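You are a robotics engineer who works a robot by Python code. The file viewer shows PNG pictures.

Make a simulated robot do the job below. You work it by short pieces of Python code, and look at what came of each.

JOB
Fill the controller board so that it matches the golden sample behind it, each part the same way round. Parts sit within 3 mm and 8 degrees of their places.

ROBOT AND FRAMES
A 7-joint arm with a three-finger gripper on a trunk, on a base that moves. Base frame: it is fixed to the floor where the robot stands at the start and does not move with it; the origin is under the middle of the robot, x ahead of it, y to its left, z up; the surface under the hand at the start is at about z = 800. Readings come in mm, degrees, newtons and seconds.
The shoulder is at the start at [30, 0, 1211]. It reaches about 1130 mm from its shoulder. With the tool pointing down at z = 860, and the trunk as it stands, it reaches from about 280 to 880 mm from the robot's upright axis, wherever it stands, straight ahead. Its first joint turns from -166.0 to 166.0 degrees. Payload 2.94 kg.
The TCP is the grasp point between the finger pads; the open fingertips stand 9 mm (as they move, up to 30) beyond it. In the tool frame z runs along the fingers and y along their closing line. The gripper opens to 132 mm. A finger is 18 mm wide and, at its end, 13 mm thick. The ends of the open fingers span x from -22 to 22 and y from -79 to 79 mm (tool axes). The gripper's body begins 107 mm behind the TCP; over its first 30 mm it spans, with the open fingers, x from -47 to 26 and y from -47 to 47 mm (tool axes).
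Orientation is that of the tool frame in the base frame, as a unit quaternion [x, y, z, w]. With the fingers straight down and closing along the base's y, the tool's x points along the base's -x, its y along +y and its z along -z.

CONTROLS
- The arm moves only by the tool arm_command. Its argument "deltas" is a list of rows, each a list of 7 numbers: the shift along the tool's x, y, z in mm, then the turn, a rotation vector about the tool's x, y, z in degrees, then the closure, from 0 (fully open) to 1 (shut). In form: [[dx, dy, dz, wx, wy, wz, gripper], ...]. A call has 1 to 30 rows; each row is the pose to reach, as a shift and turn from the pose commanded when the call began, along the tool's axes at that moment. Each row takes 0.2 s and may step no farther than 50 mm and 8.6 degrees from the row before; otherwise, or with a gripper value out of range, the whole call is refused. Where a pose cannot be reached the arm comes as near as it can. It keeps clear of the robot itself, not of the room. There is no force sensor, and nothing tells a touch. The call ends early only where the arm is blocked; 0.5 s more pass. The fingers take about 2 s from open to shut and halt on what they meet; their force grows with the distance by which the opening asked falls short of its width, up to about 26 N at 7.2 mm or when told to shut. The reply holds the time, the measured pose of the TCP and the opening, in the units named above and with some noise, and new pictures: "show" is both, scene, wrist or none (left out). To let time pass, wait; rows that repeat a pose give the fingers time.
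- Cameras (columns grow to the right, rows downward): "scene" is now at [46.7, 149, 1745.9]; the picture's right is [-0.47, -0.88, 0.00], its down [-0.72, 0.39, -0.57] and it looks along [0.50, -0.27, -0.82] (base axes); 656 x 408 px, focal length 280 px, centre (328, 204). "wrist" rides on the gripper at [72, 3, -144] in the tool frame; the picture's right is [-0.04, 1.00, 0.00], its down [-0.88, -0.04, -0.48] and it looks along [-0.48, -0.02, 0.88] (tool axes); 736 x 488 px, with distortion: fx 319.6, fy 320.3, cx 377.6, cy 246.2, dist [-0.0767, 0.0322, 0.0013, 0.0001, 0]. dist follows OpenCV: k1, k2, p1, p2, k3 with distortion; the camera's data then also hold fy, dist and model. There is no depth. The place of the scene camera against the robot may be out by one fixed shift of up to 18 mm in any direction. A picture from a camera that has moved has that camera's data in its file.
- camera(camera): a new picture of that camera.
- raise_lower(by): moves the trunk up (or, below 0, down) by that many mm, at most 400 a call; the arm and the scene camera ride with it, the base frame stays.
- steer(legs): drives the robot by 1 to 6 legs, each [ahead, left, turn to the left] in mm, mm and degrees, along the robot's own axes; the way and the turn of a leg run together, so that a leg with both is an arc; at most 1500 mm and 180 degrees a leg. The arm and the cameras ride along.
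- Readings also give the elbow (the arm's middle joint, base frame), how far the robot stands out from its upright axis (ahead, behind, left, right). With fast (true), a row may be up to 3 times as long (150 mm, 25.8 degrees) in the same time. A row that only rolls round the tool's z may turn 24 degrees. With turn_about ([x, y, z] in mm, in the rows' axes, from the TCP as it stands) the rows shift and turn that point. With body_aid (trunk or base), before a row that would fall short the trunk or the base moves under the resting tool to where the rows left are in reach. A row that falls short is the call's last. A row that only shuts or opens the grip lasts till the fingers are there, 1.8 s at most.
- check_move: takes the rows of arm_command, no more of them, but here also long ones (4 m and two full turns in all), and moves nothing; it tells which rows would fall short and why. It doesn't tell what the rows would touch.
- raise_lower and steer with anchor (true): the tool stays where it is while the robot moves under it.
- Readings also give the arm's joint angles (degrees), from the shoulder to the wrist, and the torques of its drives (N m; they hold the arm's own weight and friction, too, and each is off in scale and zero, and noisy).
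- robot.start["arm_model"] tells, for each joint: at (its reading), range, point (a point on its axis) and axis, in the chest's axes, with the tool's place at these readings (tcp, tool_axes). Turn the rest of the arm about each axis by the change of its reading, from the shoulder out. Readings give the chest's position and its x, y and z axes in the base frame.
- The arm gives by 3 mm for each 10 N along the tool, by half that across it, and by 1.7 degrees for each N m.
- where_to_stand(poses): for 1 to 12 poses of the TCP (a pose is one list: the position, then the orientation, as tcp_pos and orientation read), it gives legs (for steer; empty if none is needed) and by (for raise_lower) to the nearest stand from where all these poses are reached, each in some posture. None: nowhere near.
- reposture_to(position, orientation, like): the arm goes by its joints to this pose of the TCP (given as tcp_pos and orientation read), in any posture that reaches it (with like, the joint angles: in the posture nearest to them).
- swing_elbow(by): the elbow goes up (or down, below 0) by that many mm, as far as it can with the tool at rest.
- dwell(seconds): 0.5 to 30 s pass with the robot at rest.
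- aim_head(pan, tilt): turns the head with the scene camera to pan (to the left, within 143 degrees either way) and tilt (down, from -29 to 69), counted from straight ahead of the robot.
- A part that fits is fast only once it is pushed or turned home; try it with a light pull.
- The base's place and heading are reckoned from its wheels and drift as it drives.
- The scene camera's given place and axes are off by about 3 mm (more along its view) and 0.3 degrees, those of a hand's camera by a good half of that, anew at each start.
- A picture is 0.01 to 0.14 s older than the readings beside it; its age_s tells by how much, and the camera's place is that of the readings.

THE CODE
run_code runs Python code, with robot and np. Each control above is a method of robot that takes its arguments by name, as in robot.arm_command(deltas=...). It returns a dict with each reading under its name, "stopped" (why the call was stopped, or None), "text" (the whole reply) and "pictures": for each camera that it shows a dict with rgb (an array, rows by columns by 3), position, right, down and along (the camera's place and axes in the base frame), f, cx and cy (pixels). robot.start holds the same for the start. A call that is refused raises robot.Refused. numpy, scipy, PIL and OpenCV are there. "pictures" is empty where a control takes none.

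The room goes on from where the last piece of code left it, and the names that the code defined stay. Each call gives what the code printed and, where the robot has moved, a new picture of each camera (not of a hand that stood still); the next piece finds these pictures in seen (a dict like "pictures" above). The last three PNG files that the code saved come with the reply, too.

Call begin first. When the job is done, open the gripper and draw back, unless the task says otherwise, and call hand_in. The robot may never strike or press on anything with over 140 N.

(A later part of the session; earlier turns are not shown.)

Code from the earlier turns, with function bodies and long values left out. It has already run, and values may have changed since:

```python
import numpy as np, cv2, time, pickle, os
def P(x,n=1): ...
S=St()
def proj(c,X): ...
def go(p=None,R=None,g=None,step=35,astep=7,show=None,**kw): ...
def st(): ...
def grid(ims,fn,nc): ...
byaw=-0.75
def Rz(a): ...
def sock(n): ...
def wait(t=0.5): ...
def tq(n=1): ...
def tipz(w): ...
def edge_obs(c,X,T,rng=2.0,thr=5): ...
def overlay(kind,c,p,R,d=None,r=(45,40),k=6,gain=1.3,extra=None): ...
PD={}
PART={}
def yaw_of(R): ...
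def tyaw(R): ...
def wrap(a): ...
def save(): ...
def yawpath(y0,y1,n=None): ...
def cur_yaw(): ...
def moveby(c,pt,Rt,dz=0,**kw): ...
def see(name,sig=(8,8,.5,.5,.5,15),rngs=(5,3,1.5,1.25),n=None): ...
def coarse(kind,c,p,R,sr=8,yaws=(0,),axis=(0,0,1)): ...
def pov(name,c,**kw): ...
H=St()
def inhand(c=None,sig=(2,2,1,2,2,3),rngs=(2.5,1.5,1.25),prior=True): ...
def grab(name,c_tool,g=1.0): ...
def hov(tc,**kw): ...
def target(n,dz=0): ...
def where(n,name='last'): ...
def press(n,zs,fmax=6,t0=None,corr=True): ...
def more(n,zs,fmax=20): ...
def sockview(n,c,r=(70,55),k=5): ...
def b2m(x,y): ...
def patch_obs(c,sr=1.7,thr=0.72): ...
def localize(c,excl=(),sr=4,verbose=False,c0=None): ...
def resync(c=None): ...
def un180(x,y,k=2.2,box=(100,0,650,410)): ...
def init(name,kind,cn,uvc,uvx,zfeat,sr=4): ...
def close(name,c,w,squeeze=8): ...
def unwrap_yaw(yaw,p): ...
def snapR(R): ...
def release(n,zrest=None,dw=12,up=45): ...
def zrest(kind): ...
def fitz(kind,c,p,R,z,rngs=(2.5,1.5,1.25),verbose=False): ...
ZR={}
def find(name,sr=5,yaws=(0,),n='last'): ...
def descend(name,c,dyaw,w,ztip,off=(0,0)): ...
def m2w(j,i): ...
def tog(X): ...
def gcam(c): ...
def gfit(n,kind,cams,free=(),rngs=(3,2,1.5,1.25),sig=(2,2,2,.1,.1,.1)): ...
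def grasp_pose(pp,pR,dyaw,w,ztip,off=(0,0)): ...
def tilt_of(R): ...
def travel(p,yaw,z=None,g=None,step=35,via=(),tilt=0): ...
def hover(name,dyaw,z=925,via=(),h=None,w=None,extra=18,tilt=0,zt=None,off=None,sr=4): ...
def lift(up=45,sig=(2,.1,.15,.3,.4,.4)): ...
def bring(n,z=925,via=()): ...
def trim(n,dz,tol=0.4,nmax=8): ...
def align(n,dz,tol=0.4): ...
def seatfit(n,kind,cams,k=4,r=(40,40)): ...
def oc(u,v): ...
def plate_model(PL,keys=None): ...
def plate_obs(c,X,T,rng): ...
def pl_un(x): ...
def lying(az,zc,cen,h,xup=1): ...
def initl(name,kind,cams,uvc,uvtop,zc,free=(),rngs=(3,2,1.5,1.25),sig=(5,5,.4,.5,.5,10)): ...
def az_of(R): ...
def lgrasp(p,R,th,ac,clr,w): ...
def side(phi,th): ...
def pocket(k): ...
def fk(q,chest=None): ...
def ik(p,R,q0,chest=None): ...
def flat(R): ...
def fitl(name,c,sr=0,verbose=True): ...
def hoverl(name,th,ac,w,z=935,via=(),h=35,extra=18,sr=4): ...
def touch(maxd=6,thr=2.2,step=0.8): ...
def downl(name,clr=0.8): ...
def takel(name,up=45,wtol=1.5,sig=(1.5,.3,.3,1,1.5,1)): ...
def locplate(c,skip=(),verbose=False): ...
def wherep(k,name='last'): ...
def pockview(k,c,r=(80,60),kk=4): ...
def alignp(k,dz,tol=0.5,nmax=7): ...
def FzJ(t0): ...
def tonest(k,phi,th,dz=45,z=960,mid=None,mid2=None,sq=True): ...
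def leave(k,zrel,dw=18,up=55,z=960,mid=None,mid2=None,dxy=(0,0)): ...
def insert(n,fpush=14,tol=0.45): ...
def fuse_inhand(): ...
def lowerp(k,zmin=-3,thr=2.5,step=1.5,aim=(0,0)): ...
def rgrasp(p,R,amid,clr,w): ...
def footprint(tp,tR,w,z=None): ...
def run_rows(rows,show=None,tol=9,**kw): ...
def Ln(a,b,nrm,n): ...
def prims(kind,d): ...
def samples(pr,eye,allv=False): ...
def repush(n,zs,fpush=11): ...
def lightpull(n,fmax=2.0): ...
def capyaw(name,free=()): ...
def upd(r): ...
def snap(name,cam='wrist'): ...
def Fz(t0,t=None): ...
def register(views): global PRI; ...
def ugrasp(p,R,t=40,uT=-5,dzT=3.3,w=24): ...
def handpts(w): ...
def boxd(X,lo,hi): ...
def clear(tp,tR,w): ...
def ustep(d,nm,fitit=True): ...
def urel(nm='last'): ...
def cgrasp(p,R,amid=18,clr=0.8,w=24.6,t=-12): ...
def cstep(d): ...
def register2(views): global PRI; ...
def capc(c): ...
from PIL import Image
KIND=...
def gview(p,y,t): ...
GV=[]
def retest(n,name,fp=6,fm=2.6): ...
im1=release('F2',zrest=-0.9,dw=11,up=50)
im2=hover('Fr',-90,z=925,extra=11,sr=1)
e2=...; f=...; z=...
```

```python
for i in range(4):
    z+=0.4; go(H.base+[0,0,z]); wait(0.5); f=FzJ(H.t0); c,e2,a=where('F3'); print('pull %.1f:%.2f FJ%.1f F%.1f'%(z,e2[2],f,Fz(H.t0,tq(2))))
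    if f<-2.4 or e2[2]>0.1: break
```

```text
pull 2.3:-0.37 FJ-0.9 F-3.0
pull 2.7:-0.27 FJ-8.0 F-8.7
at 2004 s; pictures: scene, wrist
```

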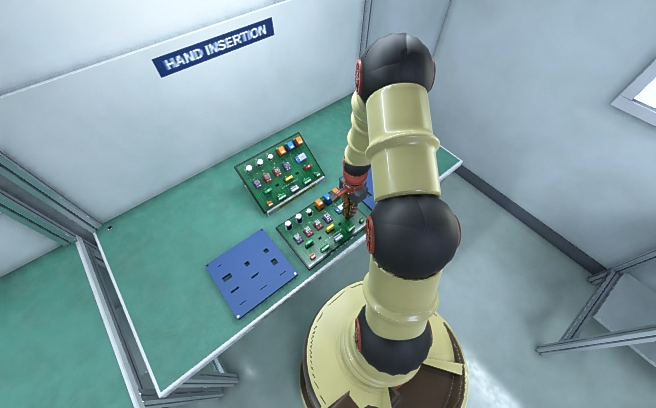

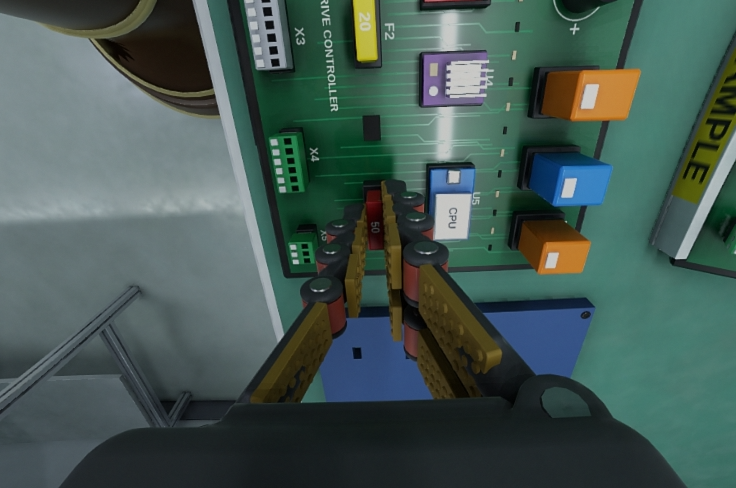

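```python
f=Fz(H.t0,tq(1)); c,e2,a=where('F3'); print('still',P(e2,2),f)
go(H.base+[0,0,-0.2]); wait(0.5); c,e2,a=where('F3'); print('unloaded',P(e2,2),Fz(H.t0,tq(2)))
go(H.base+[0,0,-1.6]); wait(0.5); c,e2,a=where('F3'); print('pressed',P(e2,2),Fz(H.t0,tq(2)))
im1=release('F3',zrest=-0.2,dw=11,up=55); im1.save('a.png'); st()
```

```text
still [0.54, 0.15, -0.27] -9.190125569071972
unloaded [0.55, 0.14, -0.26] -2.108489726300126
pressed [0.58, 0.14, -0.29] 1.7981594352796073
seated F3 [0.05, 0.66, 1.9] [-0.8, 0.1, 0.5]
t 2011.2 p [409.7, -280.9, 920.5] err ([-2.9, 0.0, -0.3], [0.02, -0.21, -0.24]) w 20.0 q [37.0, 18.0, 32.0, 106.0, 1.0, 24.0, 54.0] elb [242.6, -155.8, 1553.9]
at 2011 s; pictures: scene, wrist, a.png
```

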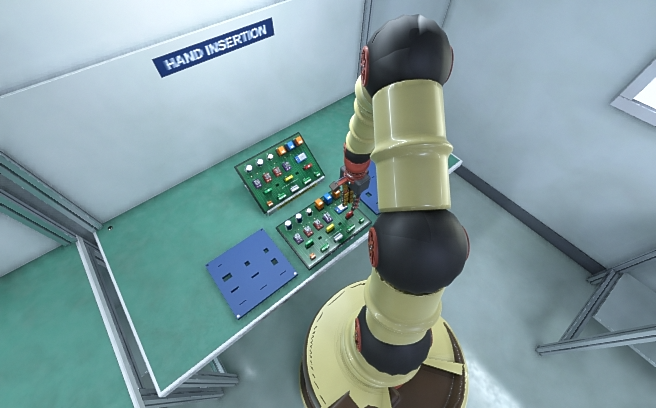

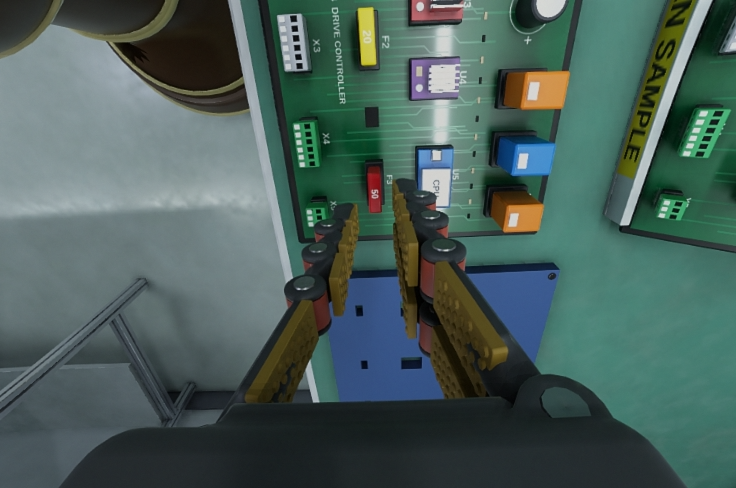

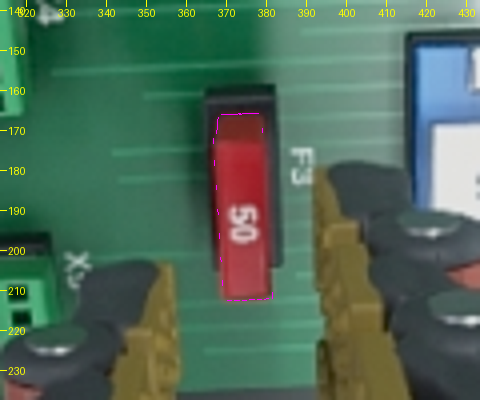

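```python
go(S.cp+[0,0,20]); FV2=[]
for p,y,t in [((450,-190,945),-60,-10),((490,-120,945),0,-10),((440,-110,940),0,-8),((440,-260,940),0,-8),((490,-260,945),0,-10),((450,-300,945),60,-10),((450,-190,945),0,0)]:
    travel(np.array(p,float),y,z=945,g=0,tilt=t); wait(1.2); c=snap('fw%d'%len(FV2)); c=localize(c,sr=5); c=localize(c,c0=c); FV2.append(c)
for n,k in KIND.items(): seatfit(n,k,FV2,k=3,r=(32,32))
def crop(c,n,r=36,k=3):
    u,v=proj(c,sock(n)+[0,0,PD[KIND[n]].get('h',10)*0.7])[0]; im=Image.fromarray(c['rgb']).crop((int(u-r),int(v-r),int(u+r),int(v+r))).resize((2*r*k,2*r*k),Image.BICUBIC).rotate(180); return im
def pick(n):
    left=sock(n)[1]>-190; front=n[0] in 'XF'
    return {(1,1):(FV2[2],GV[0]),(1,0):(FV2[1],GV[1]),(0,1):(FV2[3],GV[3]),(0,0):(FV2[4],GV[2])}[(int(left),int(front))]
def sheet(ns,fn): grid([crop(pick(n)[1],n) for n in ns]+[crop(pick(n)[0],n) for n in ns],fn,len(ns))
sheet(['C1','C2','C3','K1','K2','K3'],'a.png'); sheet(['U1','U2','U3','U4','U5'],'b.png'); sheet(['F1','F2','F3','X1','X2','X3','X4','X5'],'c.png')
```

```text
X1 4 [0.04, -0.11, 0.34] [-1.1, -0.5, -0.7]
X2 4 [-0.08, 0.13, 0.01] [-0.2, -0.2, 0.4]
X3 5 [0.05, 0.04, 0.4] [0.0, -0.8, -0.4]
X4 5 [0.05, 0.04, 0.46] [0.2, -0.9, 0.1]
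X5 5 [-0.04, -0.04, 0.31] [-0.0, -0.4, 0.6]
F1 6 [-0.18, 0.17, -0.35] [-0.0, 0.5, -0.2]
F2 7 [-0.19, 0.15, -0.45] [0.1, 0.6, 0.8]
F3 7 [-0.14, 0.04, -0.68] [1.0, 0.6, 0.3]
U1 6 [0.26, 0.44, 1.36] [0.2, -0.6, -0.0]
U2 7 [0.23, 0.19, 1.3] [-0.1, -0.3, -0.1]
U3 7 [0.18, 0.1, 1.38] [0.0, 0.0, -0.2]
U4 7 [0.08, 0.08, 1.5] [0.3, 0.1, 0.4]
U5 7 [0.07, -0.12, 0.5] [0.2, 0.4, 0.0]
K1 7 [0.88, 0.05, -0.6] [0.2, -0.2, -0.2]
K2 7 [0.79, -0.11, -0.52] [-0.1, -0.2, -0.3]
K3 7 [0.84, -0.34, -0.77] [-0.0, -0.1, 0.1]
C1 7 [-1.27, -0.47, 0.27] [-0.6, 1.6, -0.9]
C2 7 [-0.95, 0.13, -0.09] [0.2, 1.3, -0.3]
C3 7 [-0.21, 0.14, 0.71] [0.0, 0.3, -1.5]
at 2034 s; pictures: scene, wrist, a.png, b.png, c.png
```

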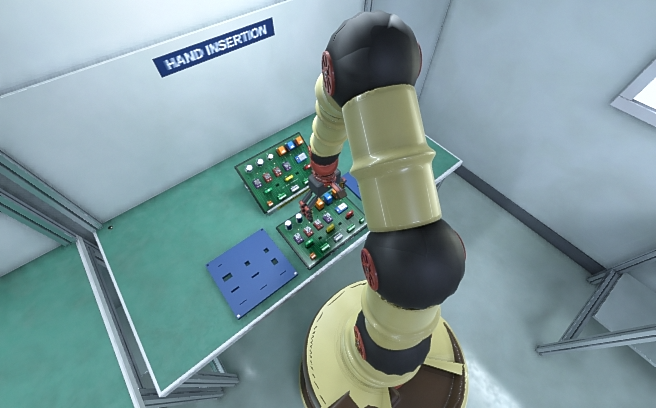

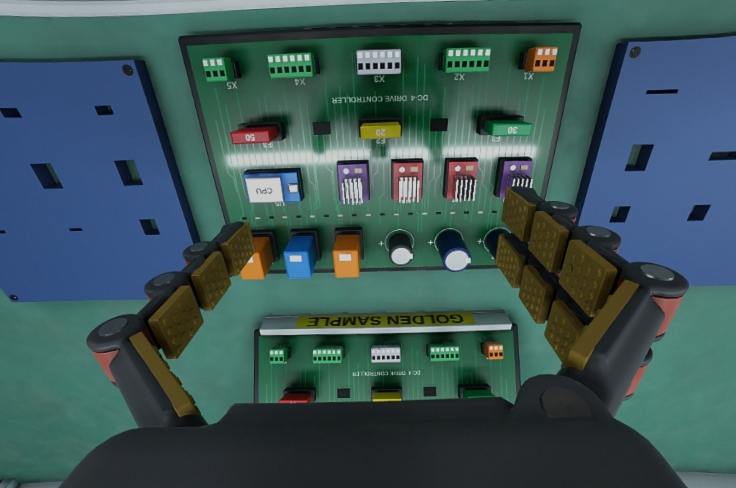

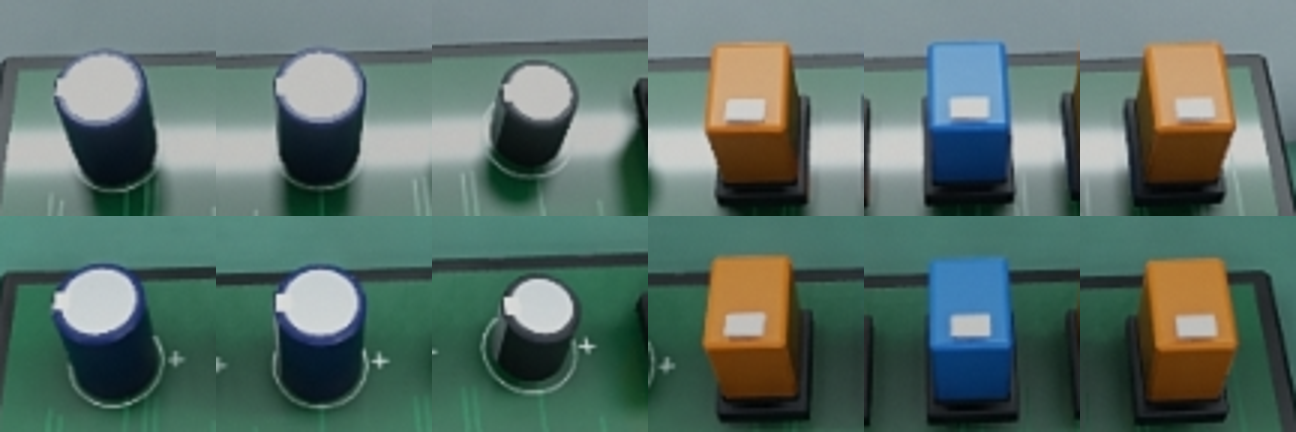

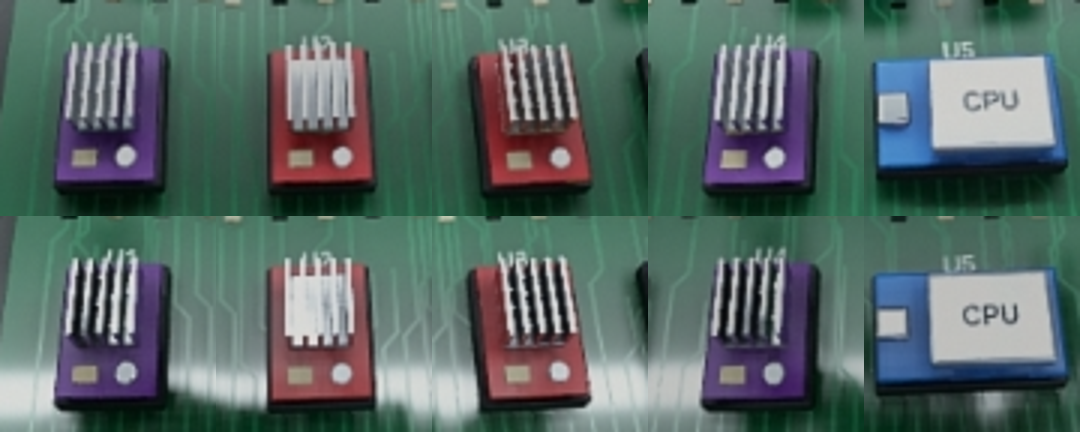

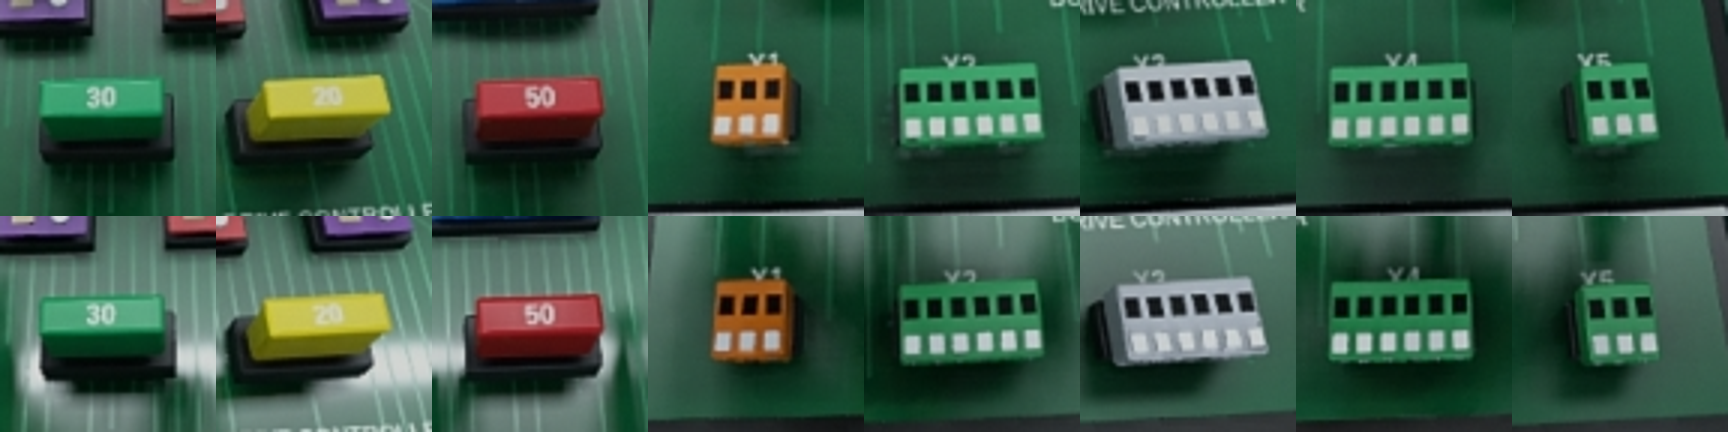

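```python
go(S.cp+[0,0,90],step=25); travel(np.array([430,130,1090.]),0,z=1090,g=0); wait(1); st()
r=robot.aim_head(pan=-28,tilt=58); c=r['pictures']['scene']; Image.fromarray(c['rgb']).resize((1312,816),Image.BICUBIC).save('a.png')
```

```text
t 2040.9 p [429.2, 130.8, 1090.1] err ([-0.8, 0.8, 0.1], [-0.34, -0.11, -0.09]) w 132.1 q [-18.0, -4.0, 26.0, 116.0, -0.0, 42.0, 18.0] elb [132.6, 37.5, 1639.3]
at 2042 s; pictures: scene, wrist, a.png
```

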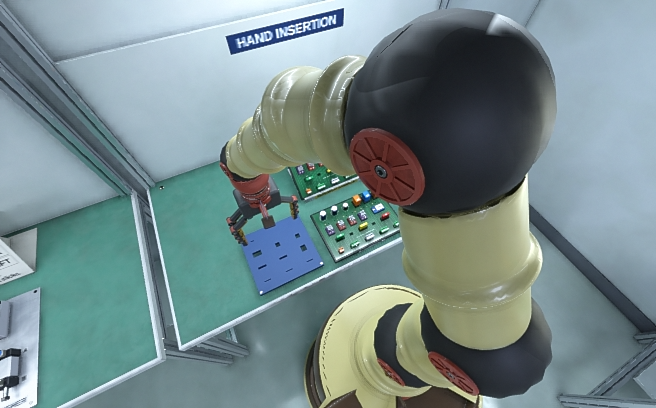

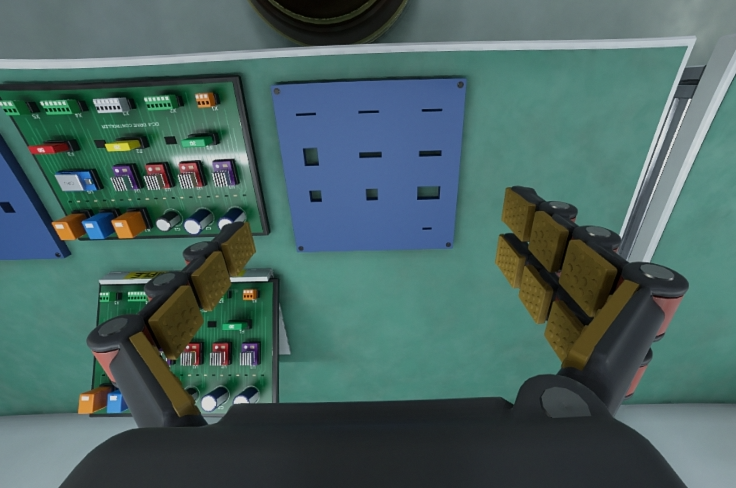

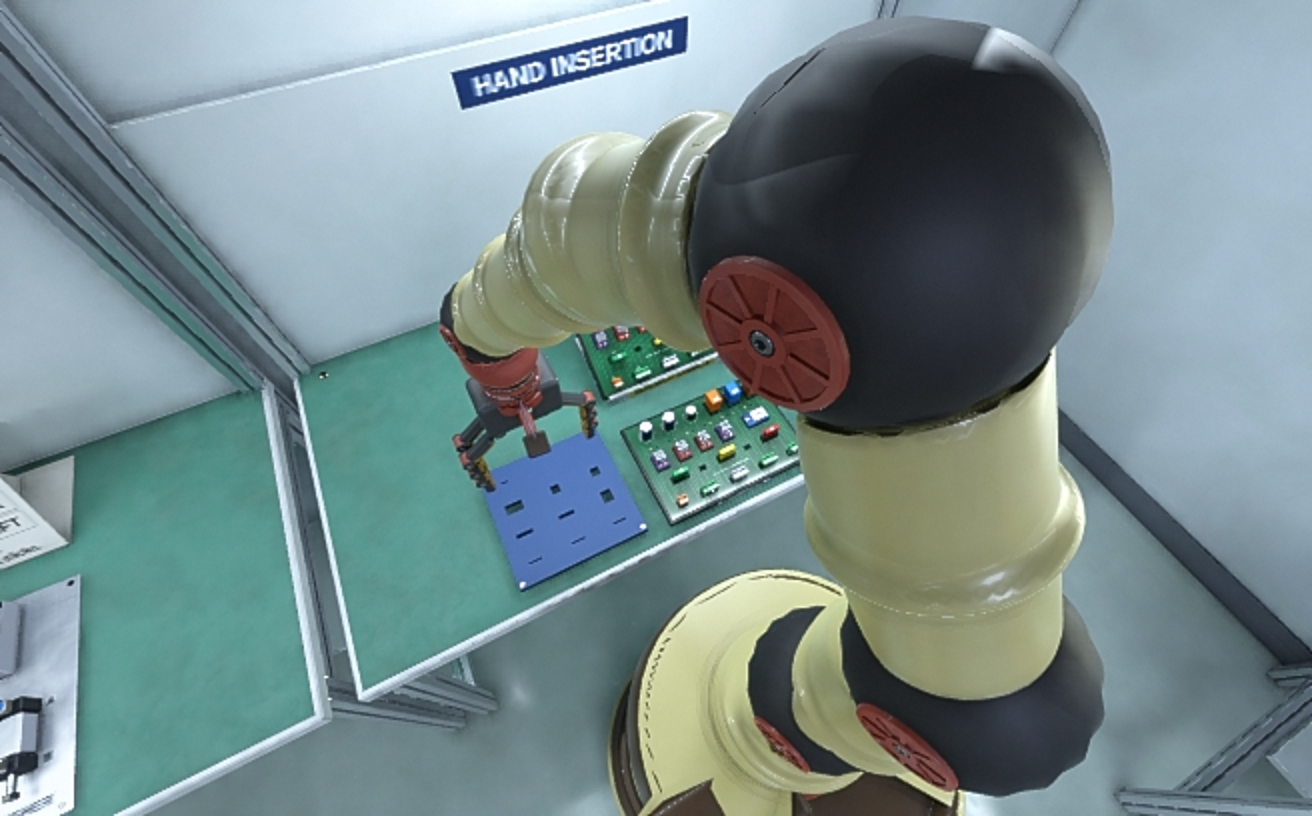

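Request:
hand_in()

```text
Handed in.
```

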